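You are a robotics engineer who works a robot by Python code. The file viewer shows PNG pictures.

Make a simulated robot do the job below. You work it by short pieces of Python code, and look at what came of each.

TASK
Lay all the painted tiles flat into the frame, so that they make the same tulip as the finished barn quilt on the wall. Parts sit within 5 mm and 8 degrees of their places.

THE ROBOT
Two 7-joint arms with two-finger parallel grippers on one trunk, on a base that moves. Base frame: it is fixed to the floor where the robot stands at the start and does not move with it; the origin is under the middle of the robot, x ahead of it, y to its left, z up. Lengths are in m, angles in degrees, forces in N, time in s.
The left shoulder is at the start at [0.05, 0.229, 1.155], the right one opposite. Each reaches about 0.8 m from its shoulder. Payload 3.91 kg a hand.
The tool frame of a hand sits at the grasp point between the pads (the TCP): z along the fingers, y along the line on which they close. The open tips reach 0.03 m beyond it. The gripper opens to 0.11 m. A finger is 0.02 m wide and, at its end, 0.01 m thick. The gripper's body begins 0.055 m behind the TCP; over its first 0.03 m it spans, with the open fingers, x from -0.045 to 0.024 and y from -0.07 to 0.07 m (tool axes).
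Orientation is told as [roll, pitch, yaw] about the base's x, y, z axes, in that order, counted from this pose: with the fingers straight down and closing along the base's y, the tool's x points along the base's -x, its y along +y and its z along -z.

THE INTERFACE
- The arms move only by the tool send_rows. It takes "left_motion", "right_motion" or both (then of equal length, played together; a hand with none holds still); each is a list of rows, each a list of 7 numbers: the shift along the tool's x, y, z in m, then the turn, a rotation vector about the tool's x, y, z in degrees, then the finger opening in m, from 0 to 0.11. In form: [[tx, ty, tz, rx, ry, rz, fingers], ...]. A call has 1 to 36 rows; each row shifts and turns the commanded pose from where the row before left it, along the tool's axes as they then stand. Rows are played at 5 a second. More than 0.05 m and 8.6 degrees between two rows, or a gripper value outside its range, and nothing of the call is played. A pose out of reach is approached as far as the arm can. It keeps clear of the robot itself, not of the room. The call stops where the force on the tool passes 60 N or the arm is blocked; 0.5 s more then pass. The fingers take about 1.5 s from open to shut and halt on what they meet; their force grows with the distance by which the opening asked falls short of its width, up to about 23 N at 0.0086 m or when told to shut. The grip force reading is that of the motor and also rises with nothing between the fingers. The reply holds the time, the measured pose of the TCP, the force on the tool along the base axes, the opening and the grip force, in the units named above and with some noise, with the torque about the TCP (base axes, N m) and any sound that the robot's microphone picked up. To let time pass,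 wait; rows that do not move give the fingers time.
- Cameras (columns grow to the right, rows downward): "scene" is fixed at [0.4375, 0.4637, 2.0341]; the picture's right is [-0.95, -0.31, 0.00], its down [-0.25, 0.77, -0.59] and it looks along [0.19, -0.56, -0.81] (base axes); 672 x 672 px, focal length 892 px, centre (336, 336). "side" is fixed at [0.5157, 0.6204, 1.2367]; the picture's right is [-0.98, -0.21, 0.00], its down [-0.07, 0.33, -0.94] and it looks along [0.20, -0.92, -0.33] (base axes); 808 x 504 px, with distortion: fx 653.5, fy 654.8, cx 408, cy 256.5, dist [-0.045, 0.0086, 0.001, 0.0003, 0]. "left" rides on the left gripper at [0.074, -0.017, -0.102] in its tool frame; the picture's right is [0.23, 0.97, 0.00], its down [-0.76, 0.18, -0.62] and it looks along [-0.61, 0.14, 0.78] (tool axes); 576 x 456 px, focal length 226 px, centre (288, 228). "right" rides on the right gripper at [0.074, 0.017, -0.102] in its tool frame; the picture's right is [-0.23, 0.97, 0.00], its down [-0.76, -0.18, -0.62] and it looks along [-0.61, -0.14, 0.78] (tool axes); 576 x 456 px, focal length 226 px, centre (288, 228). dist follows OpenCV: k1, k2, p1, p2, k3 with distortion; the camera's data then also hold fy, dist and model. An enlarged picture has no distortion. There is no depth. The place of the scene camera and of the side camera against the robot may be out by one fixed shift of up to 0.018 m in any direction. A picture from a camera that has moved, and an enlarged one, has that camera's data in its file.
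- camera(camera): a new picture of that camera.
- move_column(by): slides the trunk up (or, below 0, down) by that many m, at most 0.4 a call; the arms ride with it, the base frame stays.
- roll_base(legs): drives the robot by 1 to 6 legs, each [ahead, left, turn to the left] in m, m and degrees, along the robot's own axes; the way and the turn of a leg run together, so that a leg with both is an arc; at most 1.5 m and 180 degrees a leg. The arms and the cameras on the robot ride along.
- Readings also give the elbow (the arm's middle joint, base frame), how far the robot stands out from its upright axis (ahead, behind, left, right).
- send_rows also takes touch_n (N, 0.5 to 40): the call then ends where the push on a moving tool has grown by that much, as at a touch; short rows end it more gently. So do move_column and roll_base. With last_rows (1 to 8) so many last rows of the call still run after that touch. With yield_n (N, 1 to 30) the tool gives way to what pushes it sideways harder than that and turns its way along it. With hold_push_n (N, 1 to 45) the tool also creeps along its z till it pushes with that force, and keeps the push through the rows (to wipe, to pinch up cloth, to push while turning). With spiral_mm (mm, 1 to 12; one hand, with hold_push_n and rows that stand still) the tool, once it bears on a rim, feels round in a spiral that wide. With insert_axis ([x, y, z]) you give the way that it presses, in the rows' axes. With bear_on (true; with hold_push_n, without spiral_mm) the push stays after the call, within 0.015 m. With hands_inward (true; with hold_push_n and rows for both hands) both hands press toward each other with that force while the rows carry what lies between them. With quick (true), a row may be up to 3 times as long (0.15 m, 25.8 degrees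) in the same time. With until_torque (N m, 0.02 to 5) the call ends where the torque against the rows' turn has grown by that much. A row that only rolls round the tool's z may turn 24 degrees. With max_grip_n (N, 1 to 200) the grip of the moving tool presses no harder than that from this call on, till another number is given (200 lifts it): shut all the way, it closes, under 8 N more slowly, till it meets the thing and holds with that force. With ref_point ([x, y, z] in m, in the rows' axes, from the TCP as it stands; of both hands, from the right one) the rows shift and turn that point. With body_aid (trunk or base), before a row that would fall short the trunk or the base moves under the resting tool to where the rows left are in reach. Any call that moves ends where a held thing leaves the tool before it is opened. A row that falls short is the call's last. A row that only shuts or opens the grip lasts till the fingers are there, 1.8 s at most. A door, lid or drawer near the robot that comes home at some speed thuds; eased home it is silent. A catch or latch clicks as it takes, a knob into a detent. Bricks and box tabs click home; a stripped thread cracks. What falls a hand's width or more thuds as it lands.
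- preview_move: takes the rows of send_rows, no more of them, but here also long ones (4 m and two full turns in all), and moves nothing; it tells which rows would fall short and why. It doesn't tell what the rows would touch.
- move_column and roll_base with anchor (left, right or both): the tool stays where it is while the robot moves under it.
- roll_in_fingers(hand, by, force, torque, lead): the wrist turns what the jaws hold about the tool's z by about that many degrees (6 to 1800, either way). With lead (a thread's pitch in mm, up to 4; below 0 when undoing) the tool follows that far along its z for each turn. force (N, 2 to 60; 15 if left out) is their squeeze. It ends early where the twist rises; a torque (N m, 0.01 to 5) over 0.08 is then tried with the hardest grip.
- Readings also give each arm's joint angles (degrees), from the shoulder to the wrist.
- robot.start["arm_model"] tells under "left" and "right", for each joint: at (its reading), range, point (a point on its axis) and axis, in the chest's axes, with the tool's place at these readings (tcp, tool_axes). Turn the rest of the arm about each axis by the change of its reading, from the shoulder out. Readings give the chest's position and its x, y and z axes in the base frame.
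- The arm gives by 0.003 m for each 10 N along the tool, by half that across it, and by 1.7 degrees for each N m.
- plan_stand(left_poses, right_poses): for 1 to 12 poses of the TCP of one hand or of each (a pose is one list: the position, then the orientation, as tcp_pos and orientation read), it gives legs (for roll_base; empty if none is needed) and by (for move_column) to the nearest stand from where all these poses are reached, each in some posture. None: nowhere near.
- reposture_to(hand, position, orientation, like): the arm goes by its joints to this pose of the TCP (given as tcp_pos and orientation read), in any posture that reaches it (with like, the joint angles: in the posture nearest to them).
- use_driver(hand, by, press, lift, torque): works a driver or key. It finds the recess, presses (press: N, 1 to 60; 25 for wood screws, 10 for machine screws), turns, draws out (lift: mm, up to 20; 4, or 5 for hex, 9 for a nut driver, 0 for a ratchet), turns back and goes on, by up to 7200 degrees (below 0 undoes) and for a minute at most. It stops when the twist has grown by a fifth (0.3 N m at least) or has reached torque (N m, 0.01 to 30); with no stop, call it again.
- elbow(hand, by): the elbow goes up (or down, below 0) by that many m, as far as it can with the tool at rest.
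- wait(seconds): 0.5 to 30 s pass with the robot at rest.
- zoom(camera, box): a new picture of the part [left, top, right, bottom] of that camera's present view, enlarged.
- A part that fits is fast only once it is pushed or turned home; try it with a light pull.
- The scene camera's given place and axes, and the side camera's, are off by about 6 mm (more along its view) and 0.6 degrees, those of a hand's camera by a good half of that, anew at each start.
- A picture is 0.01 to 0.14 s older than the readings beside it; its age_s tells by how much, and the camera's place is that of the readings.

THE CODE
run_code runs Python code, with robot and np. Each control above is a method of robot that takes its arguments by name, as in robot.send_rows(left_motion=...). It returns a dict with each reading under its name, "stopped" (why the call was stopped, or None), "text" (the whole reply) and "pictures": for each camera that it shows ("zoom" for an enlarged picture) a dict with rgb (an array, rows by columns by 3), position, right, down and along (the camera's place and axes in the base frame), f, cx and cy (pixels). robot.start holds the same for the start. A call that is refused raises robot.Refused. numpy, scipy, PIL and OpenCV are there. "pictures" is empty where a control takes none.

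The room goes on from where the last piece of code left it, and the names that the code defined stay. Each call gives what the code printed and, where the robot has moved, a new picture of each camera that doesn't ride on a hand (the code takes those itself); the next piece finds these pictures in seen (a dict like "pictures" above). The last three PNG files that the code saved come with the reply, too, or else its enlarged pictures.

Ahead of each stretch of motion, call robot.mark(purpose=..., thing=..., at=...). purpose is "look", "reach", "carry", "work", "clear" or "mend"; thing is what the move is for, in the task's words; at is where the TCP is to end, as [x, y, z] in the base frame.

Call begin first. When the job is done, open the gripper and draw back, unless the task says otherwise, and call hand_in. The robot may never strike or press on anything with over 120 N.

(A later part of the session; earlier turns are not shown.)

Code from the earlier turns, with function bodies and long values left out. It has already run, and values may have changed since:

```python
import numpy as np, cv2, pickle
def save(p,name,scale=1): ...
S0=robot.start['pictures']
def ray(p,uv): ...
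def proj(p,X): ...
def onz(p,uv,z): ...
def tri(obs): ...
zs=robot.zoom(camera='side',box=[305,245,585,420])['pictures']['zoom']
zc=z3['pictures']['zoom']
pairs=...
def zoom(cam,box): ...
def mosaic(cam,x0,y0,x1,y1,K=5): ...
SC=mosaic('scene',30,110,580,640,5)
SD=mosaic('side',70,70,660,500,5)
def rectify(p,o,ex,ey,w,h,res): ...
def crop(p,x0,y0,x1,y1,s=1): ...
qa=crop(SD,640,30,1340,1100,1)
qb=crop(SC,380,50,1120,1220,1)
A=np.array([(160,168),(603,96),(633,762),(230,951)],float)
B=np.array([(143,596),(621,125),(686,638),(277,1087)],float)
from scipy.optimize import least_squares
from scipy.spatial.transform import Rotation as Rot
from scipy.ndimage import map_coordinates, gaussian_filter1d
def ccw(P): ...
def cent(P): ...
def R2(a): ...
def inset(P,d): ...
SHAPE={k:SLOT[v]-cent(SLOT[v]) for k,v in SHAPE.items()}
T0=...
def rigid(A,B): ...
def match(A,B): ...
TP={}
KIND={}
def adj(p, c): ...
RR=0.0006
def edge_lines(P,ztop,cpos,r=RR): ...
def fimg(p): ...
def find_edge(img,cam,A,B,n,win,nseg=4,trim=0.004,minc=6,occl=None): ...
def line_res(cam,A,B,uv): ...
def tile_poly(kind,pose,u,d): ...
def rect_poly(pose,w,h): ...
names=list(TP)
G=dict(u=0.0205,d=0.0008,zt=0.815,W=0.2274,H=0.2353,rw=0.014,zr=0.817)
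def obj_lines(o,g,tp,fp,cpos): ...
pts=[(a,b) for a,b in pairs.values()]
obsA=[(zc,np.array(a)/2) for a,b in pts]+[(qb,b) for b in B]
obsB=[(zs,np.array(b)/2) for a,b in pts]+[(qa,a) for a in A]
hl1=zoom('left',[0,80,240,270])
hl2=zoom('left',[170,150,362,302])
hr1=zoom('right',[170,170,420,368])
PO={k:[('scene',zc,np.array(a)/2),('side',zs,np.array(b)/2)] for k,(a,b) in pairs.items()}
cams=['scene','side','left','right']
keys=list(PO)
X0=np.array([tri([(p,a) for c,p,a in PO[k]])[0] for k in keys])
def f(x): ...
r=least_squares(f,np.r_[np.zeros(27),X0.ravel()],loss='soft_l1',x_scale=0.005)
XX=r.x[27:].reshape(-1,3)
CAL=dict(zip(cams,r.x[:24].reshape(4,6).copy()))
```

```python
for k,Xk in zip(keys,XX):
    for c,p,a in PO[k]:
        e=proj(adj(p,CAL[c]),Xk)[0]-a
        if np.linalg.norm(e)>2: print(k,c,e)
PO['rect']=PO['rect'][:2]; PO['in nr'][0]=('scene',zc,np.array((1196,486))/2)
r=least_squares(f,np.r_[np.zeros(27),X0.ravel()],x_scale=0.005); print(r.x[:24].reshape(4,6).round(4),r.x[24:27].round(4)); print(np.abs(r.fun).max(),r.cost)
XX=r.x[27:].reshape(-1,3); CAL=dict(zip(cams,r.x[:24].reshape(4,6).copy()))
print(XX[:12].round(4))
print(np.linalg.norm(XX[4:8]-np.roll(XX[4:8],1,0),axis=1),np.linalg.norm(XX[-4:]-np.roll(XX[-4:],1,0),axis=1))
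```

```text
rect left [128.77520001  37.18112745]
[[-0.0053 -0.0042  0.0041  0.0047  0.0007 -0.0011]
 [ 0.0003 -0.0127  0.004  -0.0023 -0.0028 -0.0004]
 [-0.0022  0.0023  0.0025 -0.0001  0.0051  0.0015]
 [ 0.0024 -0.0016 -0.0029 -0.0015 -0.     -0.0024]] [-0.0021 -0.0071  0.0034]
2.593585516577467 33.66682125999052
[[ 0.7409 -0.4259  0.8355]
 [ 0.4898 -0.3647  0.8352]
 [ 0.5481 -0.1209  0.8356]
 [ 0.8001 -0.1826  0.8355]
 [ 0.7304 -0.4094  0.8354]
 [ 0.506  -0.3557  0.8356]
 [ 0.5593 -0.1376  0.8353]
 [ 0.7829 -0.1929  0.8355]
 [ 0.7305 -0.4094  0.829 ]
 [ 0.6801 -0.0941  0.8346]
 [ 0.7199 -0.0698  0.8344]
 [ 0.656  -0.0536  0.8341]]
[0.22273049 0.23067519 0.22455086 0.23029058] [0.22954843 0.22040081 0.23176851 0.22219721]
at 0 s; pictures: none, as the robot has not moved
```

```python
def orth(p):
    M=np.stack([p['right'],p['down'],p['along']],1); U,_,Vt=np.linalg.svd(M); return U@Vt
def cadj(p,c):
    # c in the camera's own axes
    M=orth(p); q=dict(p); q['position']=p['position']+M@c[:3]; M=M@Rot.from_rotvec(c[3:6]).as_matrix(); q['right'],q['down'],q['along']=M.T; return q
CC={c:np.r_[orth(S0[c]).T@CAL[c][:3],orth(S0[c]).T@CAL[c][3:]] for c in cams}
R0=np.diag([-1.,1.,-1.])
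def Rof(rpy): return Rot.from_euler('xyz',rpy,degrees=True).as_matrix()@R0
def box_hit(o,X,lo,hi):
    d=X-o; d=np.where(np.abs(d)<1e-9,1e-9,d); t0=(lo-o)/d; t1=(hi-o)/d
    a=np.minimum(t0,t1).max(1); b=np.maximum(t0,t1).min(1); return (a<b)&(b>0)&(a<1)
def prism_hit(o,X,P,z0,z1):
    E=np.roll(P,-1,0)-P; N=np.stack([E[:,1],-E[:,0],0*E[:,0]],1); N/=np.linalg.norm(N,axis=1)[:,None]; c=np.sum(N[:,:2]*P,1)
    N=np.vstack([N,[0,0,1],[0,0,-1]]); c=np.r_[c,z1,-z0]
    den=(X-o)@N.T; num=c-N@o; den=np.where(np.abs(den)<1e-12,1e-12,den); t=num/den
    a=np.where(den<0,t,-9).max(1); b=np.where(den>0,t,9).min(1); return (a<b)&(a<1)&(b>0)
CAMT={'left':np.array([0.074,-0.017,-0.102]),'right':np.array([0.074,0.017,-0.102])}
def hand_axes(h):
    return orth(S0[h]).T@Rof(robot.start[h+'_orientation'])   # tool axes in camera axes
def grip_hit(h,cam,X,w,m=0.002):
    Rt=orth(cam)@HA[h]; Xt=(X-cam['position'])@Rt+CAMT[h]; o=CAMT[h]
    hit=box_hit(o,Xt,np.array([-0.045,-0.08,-0.1]),np.array([0.026+m,0.08,-0.054+m]))
    for s in(-1,1):
        for (a,b,z0,z1) in ((w/2-m,w/2+0.012+m,0.0,0.03+m),(w/2-m,w/2+0.022+m,-0.06,0.012)):
            y=sorted([s*a,s*b]); hit|=box_hit(o,Xt,np.array([-0.011-m,y[0],z0]),np.array([0.011+m,y[1],z1]))
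    return hit
HA={h:hand_axes(h) for h in('left','right')}
def measure(v,cam_of,objs,g,tp,fp,win,nseg=4,blockers=None):
    out=[]
    bl={k:tile_poly(KIND[k],tp[k],g['u'],g['d']-0.001) for k in (blockers if blockers is not None else tp)}
    for o in objs:
        near=[k for k in bl if k!=o and (o in('fin','fout') or np.linalg.norm(tp[k][:2]-tp[o][:2])<0.15)]
        for pi,p in enumerate(v['pics']):
            img=fimg(p); cam=cam_of(p)
            def occl(cam,X):
                if v['cam'] in CAMT and grip_hit(v['cam'],cam,X,v['w']).any(): return True
                return False
            for i,(A,B,n,nr) in enumerate(obj_lines(o,g,tp,fp,cam['position'])):
                ns=nseg*(3 if o in('fin','fout') else 1)
                for uv,t,c in find_edge(img,cam,A,B,n,win,ns,occl=occl):
                    out.append((o,i,ray(p,uv)[0]@np.linalg.inv(np.stack([p['right'],p['down'],p['along']],0)),t,c,pi,uv))
    return out
def draw(p,cam,objs,g,tp,fp,ms=None,pi=0,s=1):
    im=cv2.resize(np.ascontiguousarray(p['rgb']),None,fx=s,fy=s,interpolation=cv2.INTER_CUBIC)
    for o in objs:
        for A,B,n,nr in obj_lines(o,g,tp,fp,cam['position']):
            if min((A-cam['position'])@cam['along'],(B-cam['position'])@cam['along'])<0.02: continue
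            uv=((proj(cam,[A,B])*s-0.5)*16).astype(int); cv2.line(im,tuple(map(int,uv[0])),tuple(map(int,uv[1])),(255,0,255),1,cv2.LINE_AA,4)
    for m in ms or []:
        if m[5]==pi: cv2.circle(im,tuple(int(a) for a in m[6]*s),2,(0,255,255),-1)
    return im
# re-seat the rough poses in the new calibration
sc=cadj(SC,CC['scene']); G.update(u=0.0200,zt=0.8345,zr=0.8355,W=0.2235,H=0.2305,rw=0.0137)
for k,(s,P) in T0.items():
    P=np.array(P,float); W=np.stack([1.15-P[:,1]*0.00065,0.3-P[:,0]*0.00065,0*P[:,0]+0.815],1); W=ccw(onz(sc,proj(SC,W),G['zt'])[:,:2])
    TP[k],e=match(inset(SHAPE[s]*G['u'],0.0008),W)
c=XX[4:8,:2]; e=(c[0]+c[1]-c[2]-c[3]); FP=np.r_[c.mean(0),np.arctan2(e[1],e[0])]
V0=[dict(cam='scene',pics=[SC]),dict(cam='side',pics=[SD]),dict(cam='left',pics=[hl1,hl2],w=0.11),dict(cam='right',pics=[hr1],w=0.11)]
gk=['u','d','zt','W','H','rw','zr']
def bundle0(win):
    global FP
    MS=[measure(v,lambda p:cadj(p,CC[v['cam']]),names+['fin','fout'],G,TP,FP,win) for v in V0]
    grp=[]
    for ms in MS:
        d={}
        for m in ms: d.setdefault(m[0],{}).setdefault(m[1],[]).append(m[2])
        grp.append({o:{i:np.array(r) for i,r in e.items()} for o,e in d.items()})
    def un(x): return dict(zip(cams,x[:24].reshape(4,6))),x[24:27],dict(zip(gk,x[27:34])),x[34:37],dict(zip(names,x[37:].reshape(-1,3)))
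    def f(x):
        C,sh,g,fp,tp=un(x); r=[]
        for v,gr in zip(V0,grp):
            cam=cadj(v['pics'][0],C[v['cam']]); M=np.stack([cam['right'],cam['down'],cam['along']],0)
            for o,e in gr.items():
                Ls=obj_lines(o,g,tp,fp,cam['position'])
                for i,rs in e.items():
                    A,B,n,nr=Ls[i]; N=np.cross(rs@M,B-A); N/=np.linalg.norm(N,axis=1)[:,None]; r.append(N@(A-cam['position'])/(0.0003 if nr else 0.00015))
        r=np.concatenate(r); r=np.sign(r)*np.sqrt(np.log1p(r*r))
        pr=[]
        for c in cams:
            fx=c in('scene','side'); pr+=list((orth(S0[c])@C[c][:3]-(sh if fx else 0))/(0.005 if fx else 0.0025))+list(C[c][3:]/(0.007 if fx else 0.004))
        return np.r_[r,pr,sh/0.008]
    x0=np.r_[np.concatenate([CC[c] for c in cams]),0,0,0,[G[k] for k in gk],FP,np.concatenate([TP[k] for k in names])]
    r=least_squares(f,x0,x_scale=0.001,max_nfev=8)
    C,sh,g,fp,tp=un(r.x); CC.update(C); G.update(g); TP.update(tp); FP=fp
    print([len(m) for m in MS],np.sqrt(np.mean(r.fun**2)),{k:round(v*1000,2) for k,v in G.items()},FP)
    return MS
import time
t=time.time(); MS=bundle0(0.002); print(time.time()-t); MS=bundle0(0.001)
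for c in cams: print(c,CC[c].round(4))
save(draw(SC,cadj(SC,CC['scene']),names+['fin','fout'],G,TP,FP,MS[0])[1300:2600,100:1700],'a.png')
save(draw(hl1,cadj(hl1,CC['left']),names+['fin','fout'],G,TP,FP,MS[2],0,2),'b.png')
```

```text
[392, 388, 98, 24] 0.6456528370786958 {'u': np.float64(20.07), 'd': np.float64(0.5), 'zt': np.float64(837.77), 'W': np.float64(220.44), 'H': np.float64(230.69), 'rw': np.float64(13.98), 'zr': np.float64(838.77)} [ 0.64355682 -0.27156492 -1.80955462]
17.076843738555908
[387, 386, 98, 25] 0.4019817244447861 {'u': np.float64(19.98), 'd': np.float64(0.42), 'zt': np.float64(838.75), 'W': np.float64(220.23), 'H': np.float64(230.09), 'rw': np.float64(13.97), 'zr': np.float64(839.73)} [ 0.64300021 -0.27154689 -1.81071942]
scene [ 0.0026 -0.0162  0.0032 -0.0131  0.0035 -0.0001]
side [ 0.0036 -0.0111  0.0148  0.0021  0.0002  0.0018]
left [ 0.0025 -0.0018 -0.0032 -0.0011  0.002  -0.0007]
right [0.0006 0.0019 0.0038 0.0009 0.0014 0.0045]
at 0 s; pictures: a.png, b.png
```

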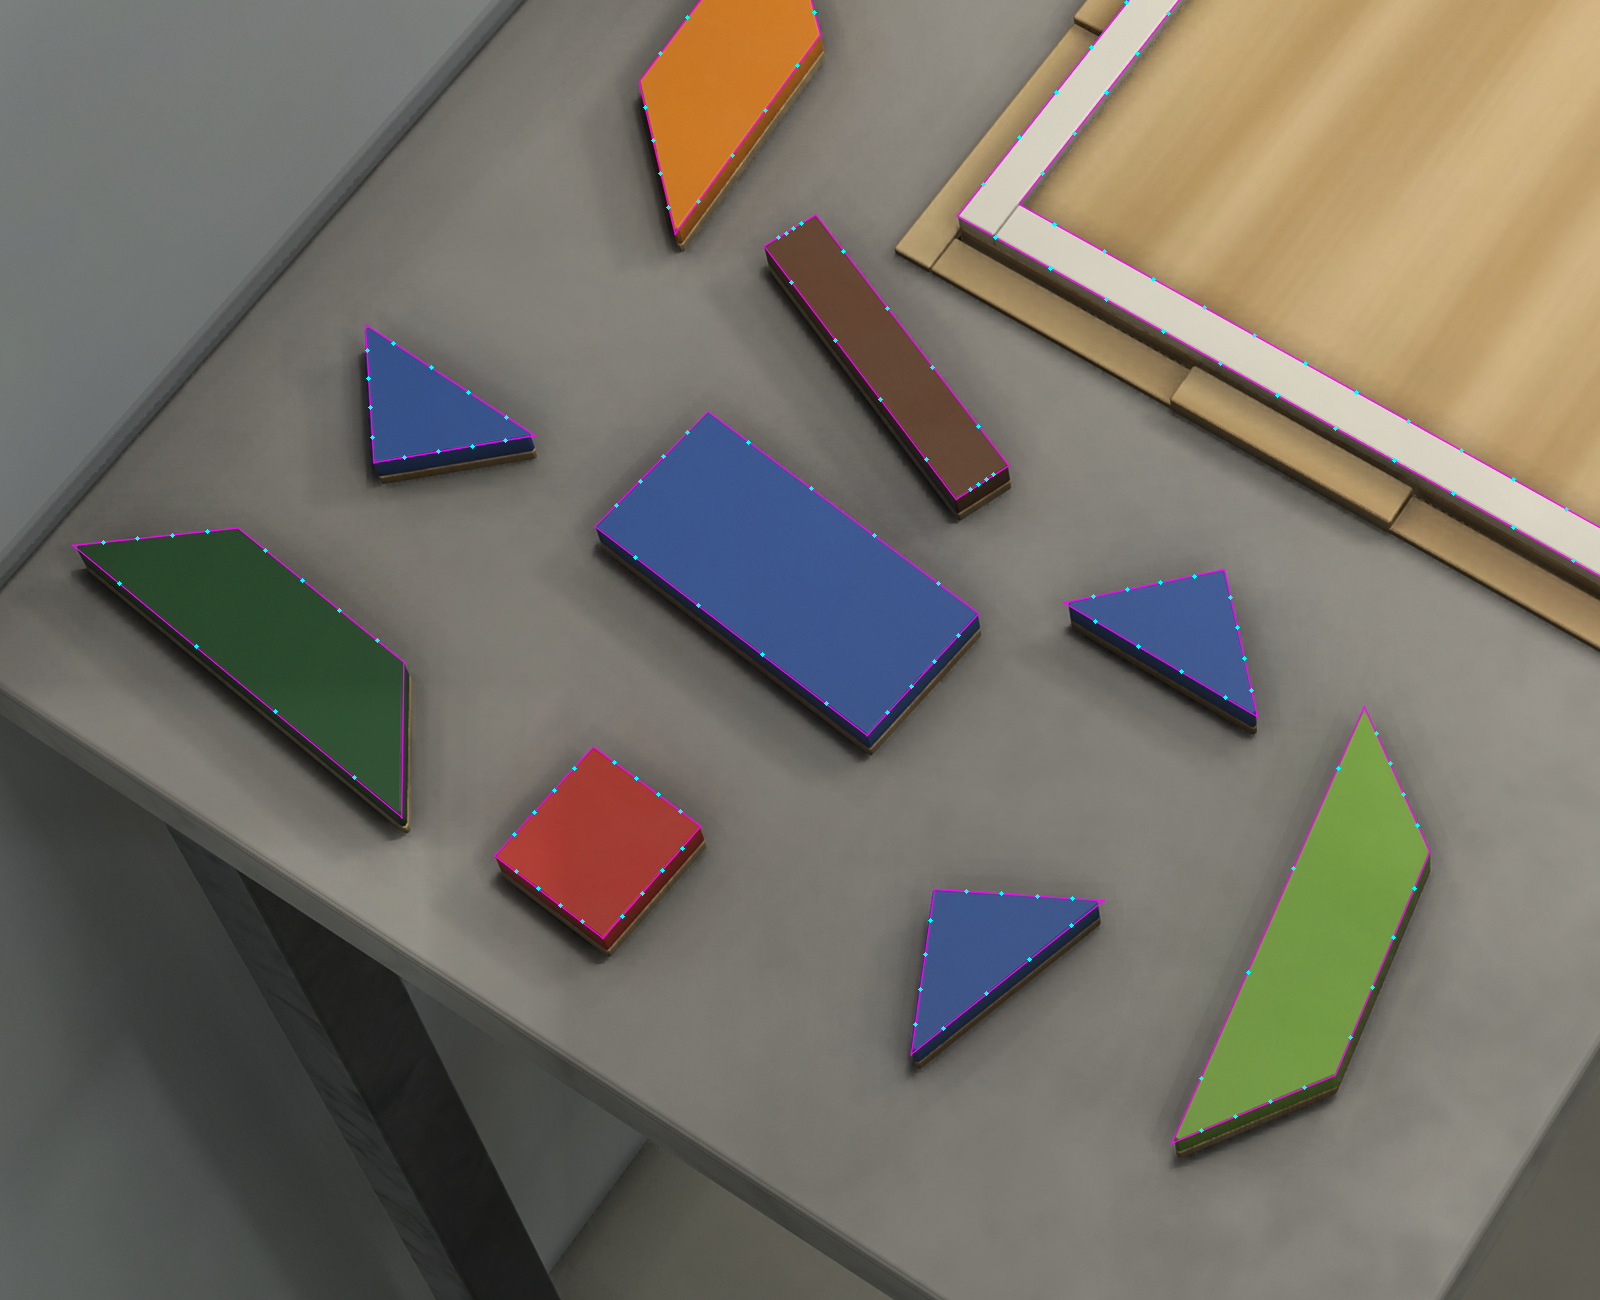

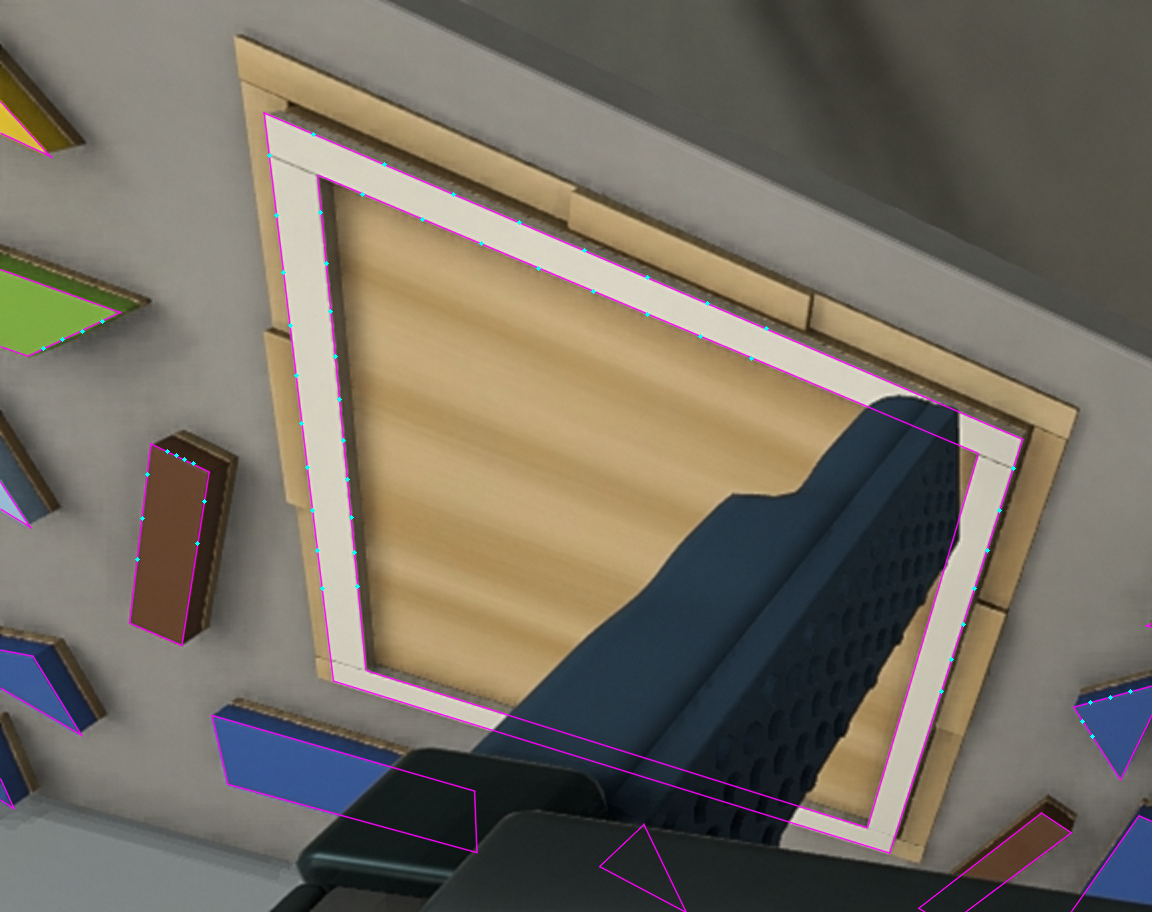

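```python
def toF(X):
    X=np.atleast_2d(X)[:,:2]; return (X-FP[:2])@R2(FP[2])
def frF(x): return np.atleast_2d(x)@R2(FP[2]).T+FP[:2]
for k in names: print(k,toF(TP[k])[0].round(3),round(np.degrees(TP[k][2]-FP[2])%360,1))
sc=cadj(S0['scene'],CC['scene'])
print('table',toF(onz(sc,[(41,500),(329,177),(555,277),(315,670)],0.824)).round(3))
rc=cadj(S0['right'],CC['right']); lc=cadj(S0['left'],CC['left'])
print('legs',toF(onz(rc,np.array([(757,237),(452,235),(415,235),(725,380),(472,380)])/2,0)).round(3), 'base',onz(rc,np.array([(620,14),(675,2)])/2,0.1))
print('robot',toF([0,0]))
print('quilt',toF(XX[-4:]).round(3),XX[-4:,2])
yaw=np.degrees(FP[2])+90
def pose(k): return [TP[k][0],TP[k][1],0.865,0,0,yaw]
def posef(x,y): return list(frF([x,y])[0])+[0.87,0,0,yaw]
Lp=[pose(k) for k in ['dgA','tA','ora','red','lgA','lbA']]; Rp=[pose(k) for k in ['sA','dgB','sB','yel','rectB']]
for a,b in [(Lp+[posef(0,0.1),posef(0,-0.1)],Rp+[posef(0,0.1),posef(0,-0.1)]),(Lp+[posef(0,0.1),posef(0,-0.1)],None),(None,Rp+[posef(0,0.1),posef(0,-0.1)])]:
    kw={}
    if a: kw['left_poses']=a
    if b: kw['right_poses']=b
    r=robot.plan_stand(**kw); print(r)
```

```text
dgA [-0.348  0.216] 128.8
tA [-0.264  0.227] 312.9
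ora [-0.115  0.225] 138.8
lbA [-0.011  0.201] 157.3
rectB [0.122 0.203] 270.6
sA [0.285 0.268] 92.2
tD [0.256 0.193] 11.2
dgB [0.349 0.19 ] 131.7
red [-0.346  0.096] 40.8
rectA [-0.249  0.102] 174.1
brA [-0.175  0.12 ] 248.6
tB [-0.314 -0.015] 208.0
tC [-0.203 -0.008] 134.9
lgA [-0.261 -0.094] 55.1
brB [0.18  0.082] 257.5
lbB [0.248 0.064] 150.7
lgB [ 0.247 -0.013] 226.3
stem [0.369 0.027] 5.3
yel [ 0.248 -0.107] 39.8
sB [ 0.36  -0.059] 350.1
table [[-0.396  0.301]
 [ 0.401  0.298]
 [ 0.402 -0.171]
 [-0.387 -0.175]]
legs [[-0.363 -0.133]
 [ 0.358 -0.132]
 [ 0.446 -0.131]
 [-0.369  0.249]
 [ 0.363  0.253]] base [[ 0.15929651 -0.14920774  0.1       ]
 [ 0.16600471 -0.05751938  0.1       ]]
robot [[-0.11097397 -0.6891094 ]]
quilt [[-0.11   0.288]
 [ 0.111  0.288]
 [ 0.114  0.29 ]
 [-0.109  0.289]] [1.13564438 1.13594927 0.90421327 0.90610227]
{'stopped': None, 'text': 'legs: None\nby: None', 'legs': None, 'by': None, 'pictures': {}}
{'stopped': None, 'text': 'legs: [[0.3, -0.225, 0.0], [0.0, 0.0, -15.0]]\nby: 0.0', 'legs': [[0.3, -0.225, 0.0], [0.0, 0.0, -15.0]], 'by': 0.0, 'pictures': {}}
{'stopped': None, 'text': 'legs: [[0.225, -0.225, 0.0], [0.0, 0.0, 30.0]]\nby: -0.3', 'legs': [[0.225, -0.225, 0.0], [0.0, 0.0, 30.0]], 'by': -0.3, 'pictures': {}}
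at 0 s; pictures: scene, side
```

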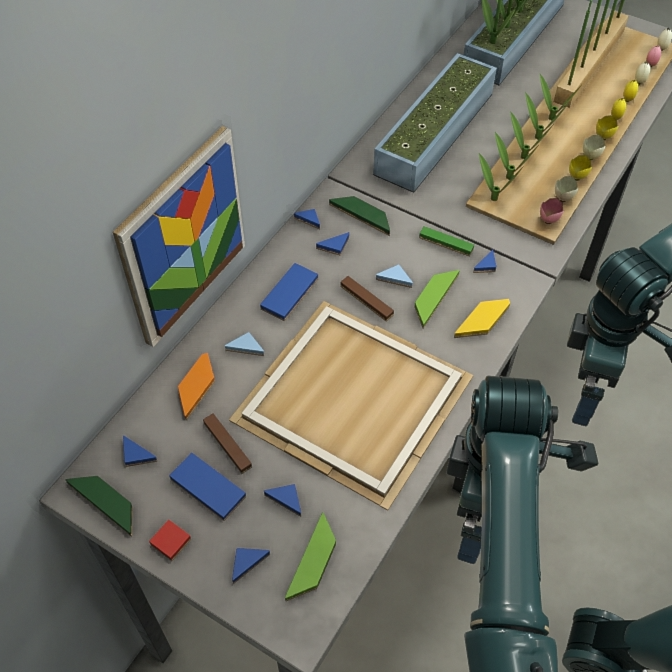

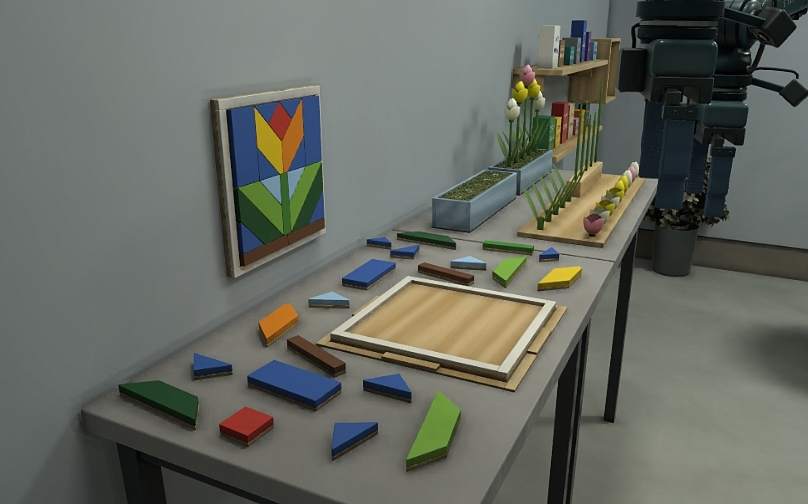

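```python
ga=zoom('side',[520,0,808,240]); save(ga,'a.png',2)
gb=zoom('scene',[420,350,650,580]); save(gb,'b.png',2)
gc=zoom('scene',[520,240,672,440]); save(gc,'c.png',2)
# rail ends in the left hand camera, on the plane x=0.024 of the tool
lc=cadj(S0['left'],CC['left'])
def hand_pts(h,p,uv,ax,val):
    d=ray(cadj(p,CC[h]),uv)@Rof(robot.start[h+'_orientation']); o=CAMT[h]+HA[h].T@CC[h][:3]
    return o+((val-o[ax])/d[:,ax])[:,None]*d
print(hand_pts('left',S0['left'],np.array([(213,499),(907,597),(103,632),(988,722)])/2,0,0.024).round(4))
print(hand_pts('right',S0['right'],np.array([(183,606),(1000,482),(64,750)])/2,0,0.024).round(4))
print(hand_pts('left',S0['left'],np.array([(398,330),(398,383),(740,405),(718,447)])/2,2,0.03).round(4))
print(hand_pts('right',S0['right'],np.array([(395,392),(419,438),(762,313),(762,370)])/2,2,0.03).round(4))
```

```text
[[ 0.024  -0.054  -0.0585]
 [ 0.024   0.0575 -0.0569]
 [ 0.024  -0.0533 -0.0781]
 [ 0.024   0.0572 -0.0772]]
[[ 0.024  -0.0565 -0.0598]
 [ 0.024   0.0575 -0.0606]
 [ 0.024  -0.0578 -0.0793]]
[[ 0.0098 -0.0557  0.03  ]
 [-0.0094 -0.0559  0.03  ]
 [ 0.009   0.0597  0.03  ]
 [-0.0099  0.06    0.03  ]]
[[ 0.0094 -0.0586  0.03  ]
 [-0.0098 -0.0591  0.03  ]
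 [ 0.009   0.0592  0.03  ]
 [-0.0103  0.0596  0.03  ]]
at 0 s; pictures: a.png, b.png, c.png
```

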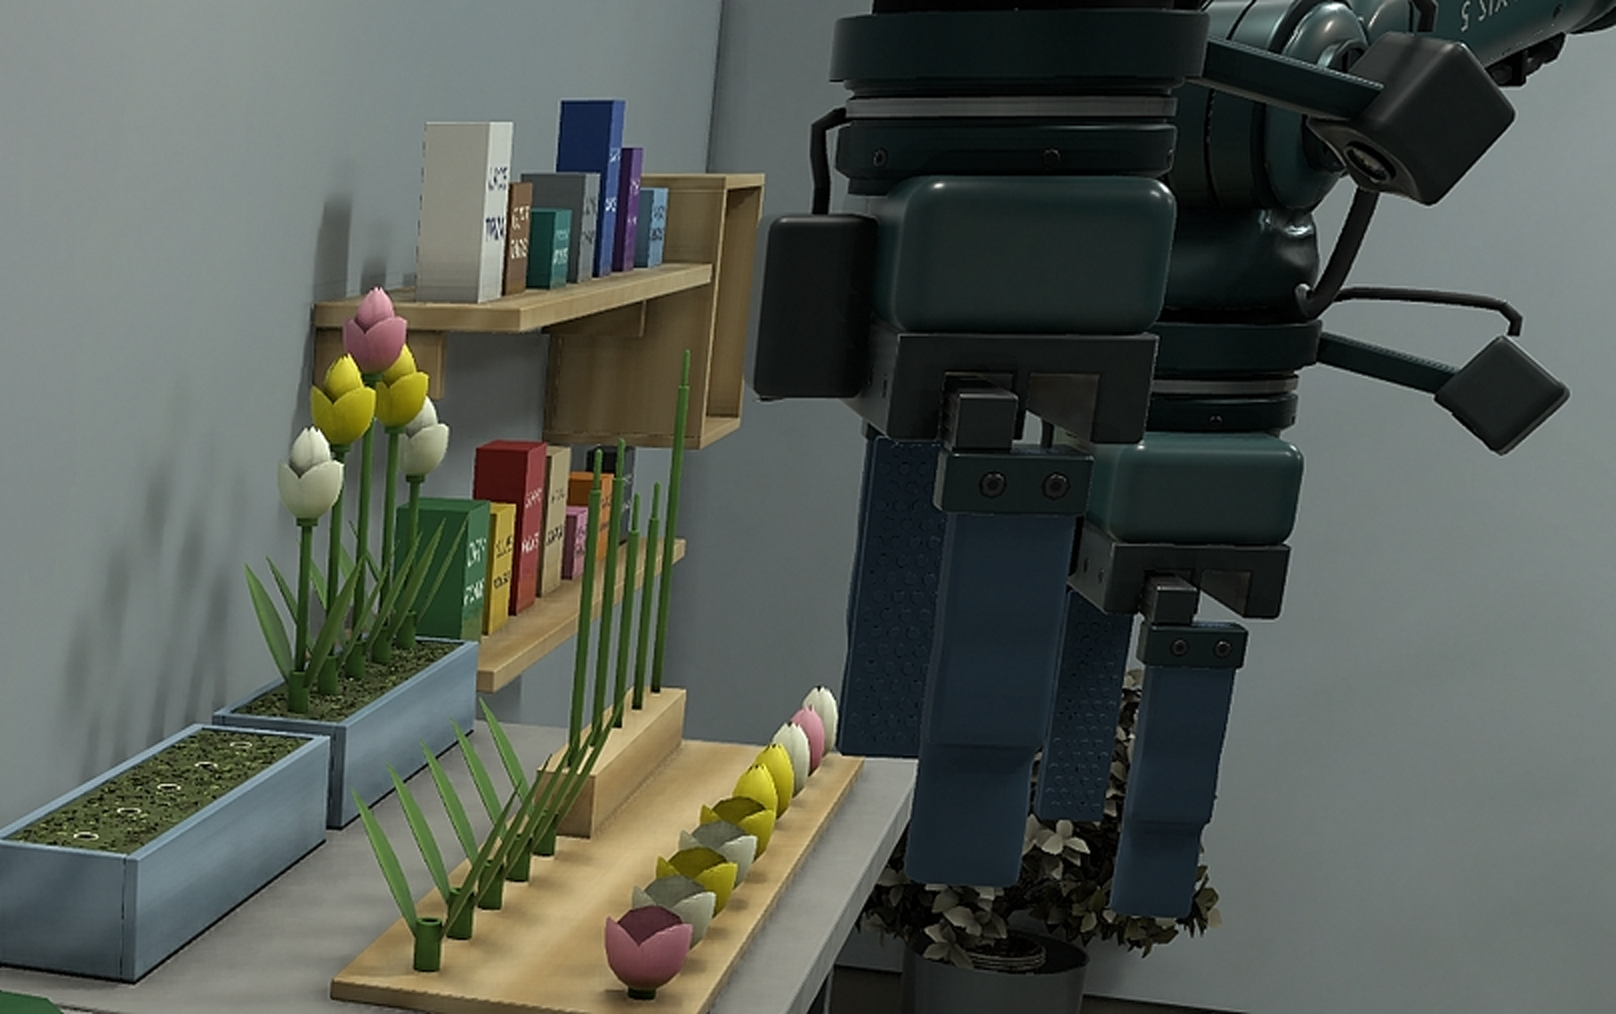

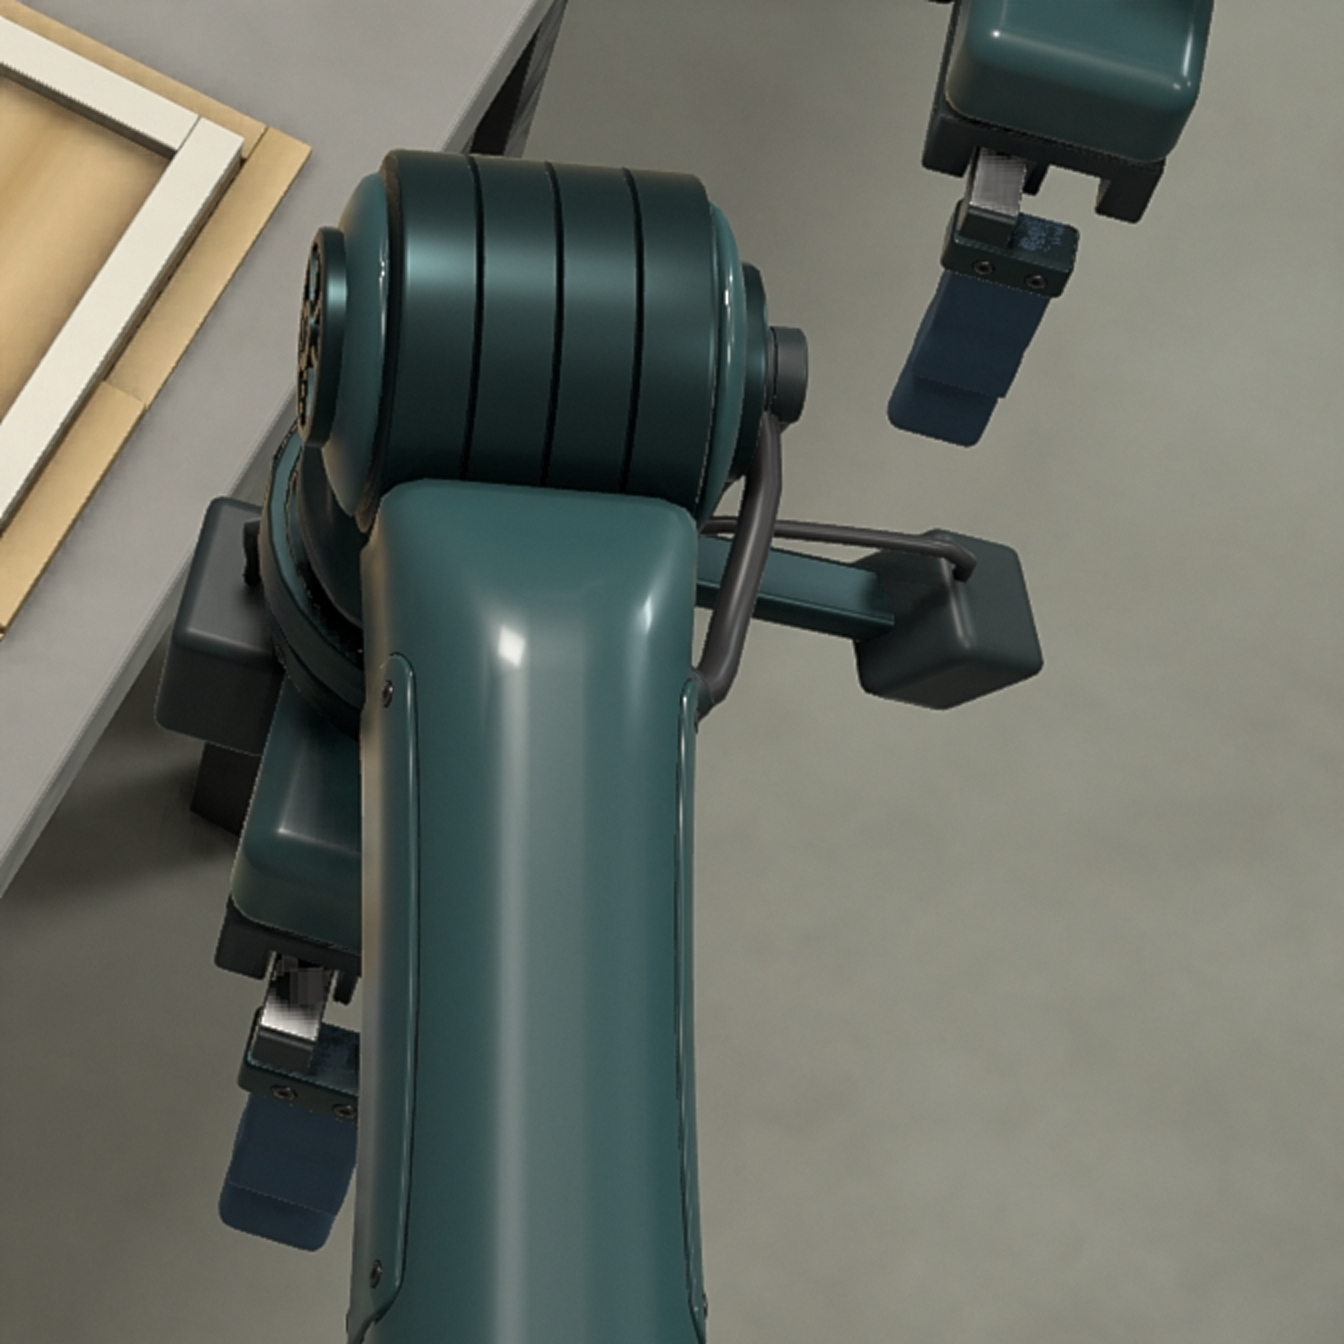

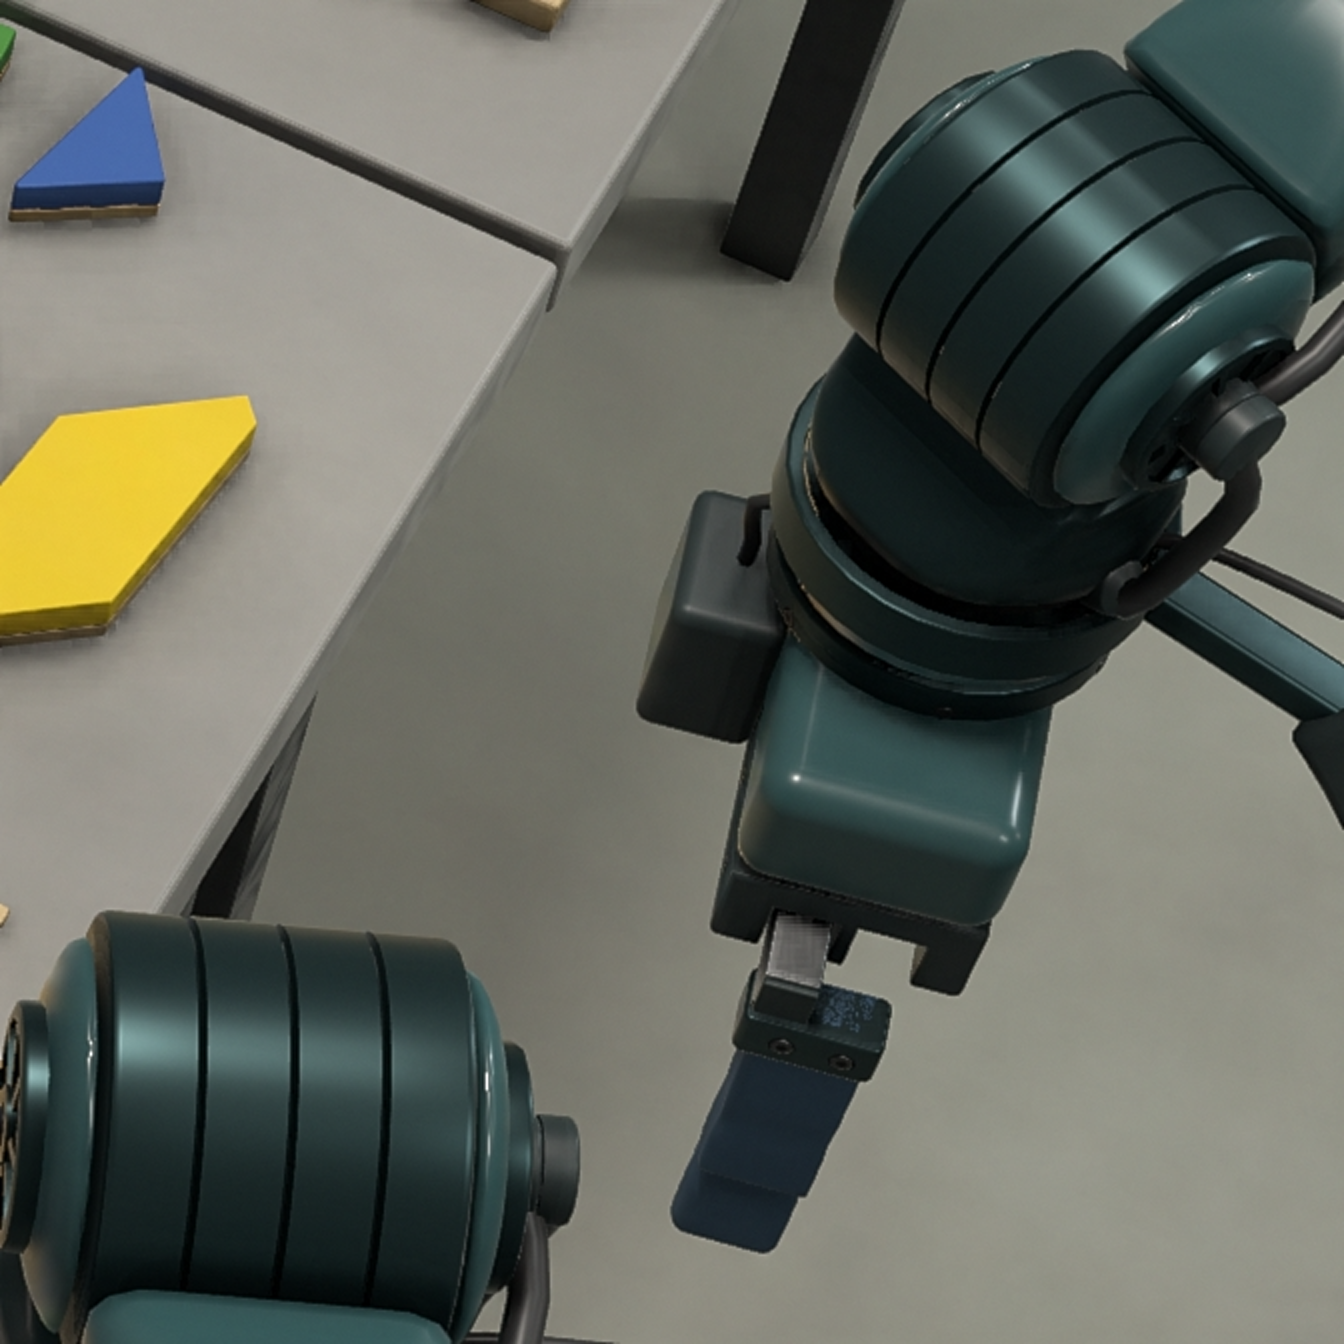

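```python
def tri2(a,b): return tri([(cadj(qa,CC['side']),np.array(a)),(cadj(qb,CC['scene']),np.array(b))])
for n,a,b in [('tile TL',A[0],B[0]),('TR',A[1],B[1]),('BR',A[2],B[2]),('BL',A[3],B[3]),('frame TL',(94,118),(78,583)),('frame BL',(180,1010),(235,1134)),('back TL',(50,113),(34,563)),('back BL',(141,1002),(199,1117)),('frame TR',(605,46),(624,48))]:
    X,r=tri2(a,b); print(n,toF(X)[0].round(4),X[2].round(4),r)
for Y in (0.27,0.3,0.33,0.36,0.4,0.45):
    r=robot.plan_stand(right_poses=[posef(0.2,Y)])
    l=r['legs']
    print(Y,l,r['by'],None if not l else toF(np.array(l[0][:2])).round(3))
```

```text
tile TL [-0.1088  0.2854] 1.1371 [array([-1.9, -0.3]), array([1.9, 0. ])]
TR [0.109  0.2845] 1.1374 [array([-0.4, -0.1]), array([0.4, 0. ])]
BR [0.1104 0.2854] 0.9079 [array([0.3, 0. ]), array([-0.3, -0. ])]
BL [-0.1091  0.2849] 0.9095 [array([-0.5, -0. ]), array([0.5, 0. ])]
frame TL [-0.1232  0.2932] 1.1513 [array([0.4, 0.1]), array([-0.4, -0. ])]
frame BL [-0.123   0.2936] 0.8942 [array([-0.4, -0. ]), array([0.3, 0. ])]
back TL [-0.1245  0.3072] 1.1521 [array([0.7, 0.1]), array([-0.7,  0. ])]
back BL [-0.1243  0.307 ] 0.8949 [array([0., 0.]), array([-0.,  0.])]
frame TR [0.1238 0.2925] 1.1521 [array([-0.1, -0. ]), array([0.1, 0. ])]
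0.27 [[0.3, -0.15, 0.0], [0.0, 0.0, 15.0]] 0.0 [[-0.037 -0.362]]
0.3 [[0.3, -0.15, 0.0], [0.0, 0.0, 15.0]] -0.1 [[-0.037 -0.362]]
0.33 [[0.225, -0.3, 0.0], [0.0, 0.0, 60.0]] -0.1 [[ 0.127 -0.399]]
0.36 [[0.225, -0.3, 0.0], [0.0, 0.0, 60.0]] -0.1 [[ 0.127 -0.399]]
0.4 [[0.225, -0.3, 0.0], [0.0, 0.0, 60.0]] -0.1 [[ 0.127 -0.399]]
0.45 None None None
at 0 s; pictures: scene, side
```

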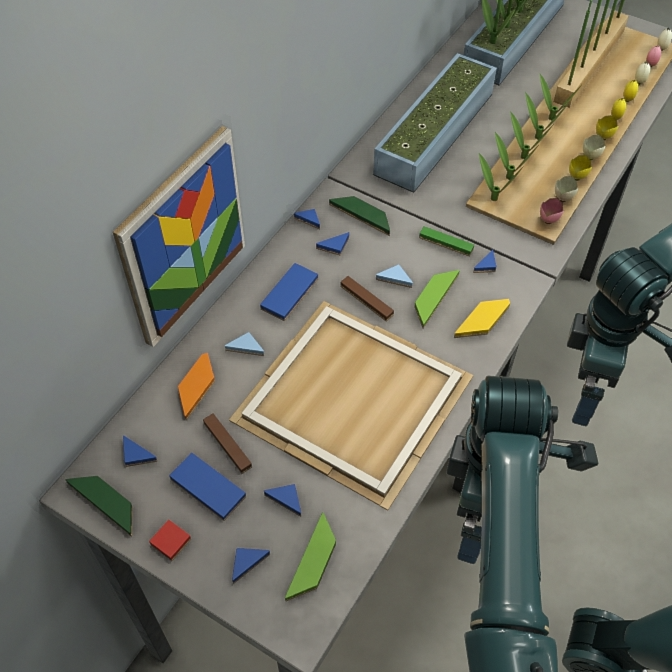

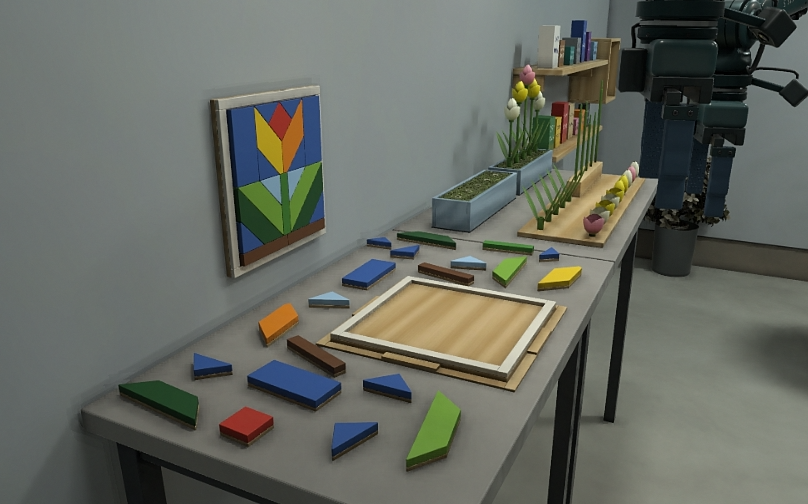

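```python
AM=robot.start['arm_model']
def fk(h,q):
    m=AM[h]; R=np.eye(3); t=np.zeros(3); ax=[];pt=[]
    for i in range(7):
        a=np.array(m['axis'][i]); a/=np.linalg.norm(a); p=np.array(m['point'][i]); ax.append(R@a); pt.append(R@p+t)
        Ri=Rot.from_rotvec(a*np.radians(q[i]-m['at'][i])).as_matrix(); t=t+R@(p-Ri@p); R=R@Ri
    return R@np.array(m['tcp'])+t, R@np.array(m['tool_axes']).T, np.array(ax),np.array(pt)
def ik(h,p,Rg,q0,it=60,wc=0.05):
    q=np.array(q0,float); rg=np.array(AM[h]['range']); mid=rg.mean(1); half=(rg[:,1]-rg[:,0])/2
    for i in range(it):
        x,R,ax,pt=fk(h,q); e=np.r_[p-x,Rot.from_matrix(Rg@R.T).as_rotvec()*0.3]
        J=np.vstack([np.cross(ax,x-pt).T,ax.T*0.3]); Ji=J.T@np.linalg.inv(J@J.T+1e-4*np.eye(6))
        s=(q-mid)/half; dq=Ji@e+(np.eye(7)-Ji@J)@(-wc*s**5*4)*(i<it-8)
        q=np.clip(q+np.degrees(np.clip(dq,-0.2,0.2)),rg[:,0],rg[:,1])
    x,R,ax,pt=fk(h,q); return q,np.linalg.norm(np.r_[p-x,Rot.from_matrix(Rg@R.T).as_rotvec()*0.3]),pt
def chest_pose(X,Y,z,psi,st): return np.array([Y-st[1],-(X-st[0]),z-st[2]]),Rof([0,0,psi])
st=(0,-0.344,1.1545)
qn={'left':[60,60,-60,90,-60,80,0],'right':[60,60,60,90,-60,80,0]}
for h in('left','right'):
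    q0=np.array(AM[h]['at']); sg=1 if h=='left' else -1
    for (X,Y) in [(0,0),(-0.1*sg,-0.1),(0.07*sg,-0.1),(0.08*sg,0.08),(-0.348*sg,0.216),(-0.285*sg,0.268),(-0.25*sg,-0.1),(-0.35*sg,0.05),(0,0.2)]:
        q,e,pt=ik(h,*chest_pose(X,Y,0.865,130*sg,st),np.r_[q0[:6],0],it=100)
        fa=pt[5]-pt[3]; print(h,(X,Y),q.round(0),round(e*1000,1),'elbow',pt[3].round(2),'az',np.degrees(np.arctan2(fa[1],fa[0])).round(0))
```

```text
left (0, 0) [  85.   15. -104.  109. -100.   77.   46.] 0.0 elbow [ 0.35  0.29 -0.03] az -92.0
left (-0.1, -0.1) [  80.   34. -106.  139. -112.   82.   57.] 0.0 elbow [ 0.31  0.39 -0.05] az -103.0
left (0.07, -0.1) [  85.   -2. -106.  113. -101.   78.   67.] 0.0 elbow [ 0.36  0.2  -0.03] az -113.0
left (0.08, 0.08) [  84.   -1. -101.   79.  -94.   78.   31.] 0.0 elbow [ 0.36  0.21 -0.04] az -77.0
left (-0.348, 0.216) [ 80.  45. -92.  66. -93.  79. -29.] 0.0 elbow [ 0.28  0.44 -0.04] az -17.0
left (-0.285, 0.268) [ 81.  29. -93.  48. -91.  80. -31.] 0.0 elbow [ 0.33  0.36 -0.04] az -15.0
left (-0.25, -0.1) [  58.   76.  -84.  144. -116.   82.   21.] 12.4 elbow [ 0.13  0.52 -0.05] az -66.0
left (-0.35, 0.05) [  69.   73.  -84.  111. -101.   79.  -11.] 0.0 elbow [ 0.15  0.52 -0.04] az -35.0
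left (0, 0.2) [ 82.   4. -97.  58. -92.  79.   5.] 0.0 elbow [ 0.36  0.23 -0.04] az -51.0
right (0, 0) [-66. 147.  59. 117. -90.  57.  51.] 199.2 elbow [ 0.3  -0.38  0.1 ] az 72.0
right (0.1, -0.1) [ -66.  147.   50.  140. -106.   56.   66.] 92.1 elbow [ 0.3  -0.38  0.1 ] az 97.0
right (-0.07, -0.1) [-66. 147.  66. 129. -98.  61.  79.] 293.9 elbow [ 0.3  -0.38  0.1 ] az 86.0
right (-0.08, 0.08) [-66. 147.  63. 100. -82.  59.  42.] 308.0 elbow [ 0.3  -0.38  0.1 ] az 55.0
right (0.348, 0.216) [-66. 147.  27.  67. -46.  53. -39.] 58.3 elbow [ 0.3  -0.39  0.09] az 6.0
right (0.285, 0.268) [-66. 147.  35.  56. -46.  58. -36.] 159.6 elbow [ 0.3  -0.39  0.09] az 3.0
right (0.25, -0.1) [ -52.  128.   17.  144. -113.   49.   37.] 14.3 elbow [ 0.22 -0.47  0.1 ] az 81.0
right (0.35, 0.05) [-51. 128.  16. 111. -78.  46. -11.] 0.0 elbow [ 0.21 -0.47  0.11] az 34.0
right (0, 0.2) [-66. 147.  56.  80. -70.  58.  13.] 289.3 elbow [ 0.3  -0.38  0.1 ] az 34.0
at 0 s; pictures: none, as the robot has not moved
```

```python
goal=frF([0,-0.352])[0]; th=FP[2]+np.pi/2
v=R2(-th/2)@goal/np.sinc(th/2/np.pi); print(goal,np.degrees(th),v)
lt=goal+R2(th)@np.array(robot.start['left_tcp_pos'][:2])
robot.mark(purpose='reach',thing='painted tiles',at=[float(lt[0]),float(lt[1]),1.13])
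r=robot.roll_base(legs=[[float(v[0]),float(v[1]),float(np.degrees(th))]])
print(r['text']); LAST=r
print(toF(np.array(r['robot x, y, heading'][:2])))
```

```text
[ 0.30108281 -0.18790186] -13.746580713157595 [ 0.32217815 -0.15088129]
t: 2.6
left_tcp_pos: [0.7046, -0.2912, 1.1287]
left_orientation: [0.0, 0.0, -13.0]
left_ft_force: [0.0, 0.1, 0.3]
left_moment: [-0.02, -0.01, 0.01]
left_width: 0.11
left_finger_force: 0.0
left_joint angles: [112.7, 12.2, -88.2, 87.8, -67.9, 97.2, -102.7]
left_elbow: [0.6871, 0.0068, 1.2748]
right_tcp_pos: [0.55, -0.5203, 1.0556]
right_orientation: [0.1, 0.1, -12.9]
right_ft_force: [-0.1, 1.2, -0.3]
right_moment: [0.0, 0.02, 0.01]
right_width: 0.1099
right_finger_force: 0.0
right_joint angles: [-17.0, 123.4, 27.0, 131.8, -61.4, 74.0, -129.4]
right_elbow: [0.308, -0.684, 1.3206]
trunk travel left (down, up): [-0.375, 0.128]
robot x, y, heading: [0.3004, -0.1826, -12.9]
stands out: [0.462, 0.295, 0.33, 0.556]
chest position: [0.3003, -0.187, 1.1547]
chest axes: [[0.9742, -0.2255, -0.0003], [0.2255, 0.9742, 0.0001], [0.0002, -0.0002, 1.0]]
[[-0.00498774 -0.35392313]]
at 3 s; pictures: scene, side
```

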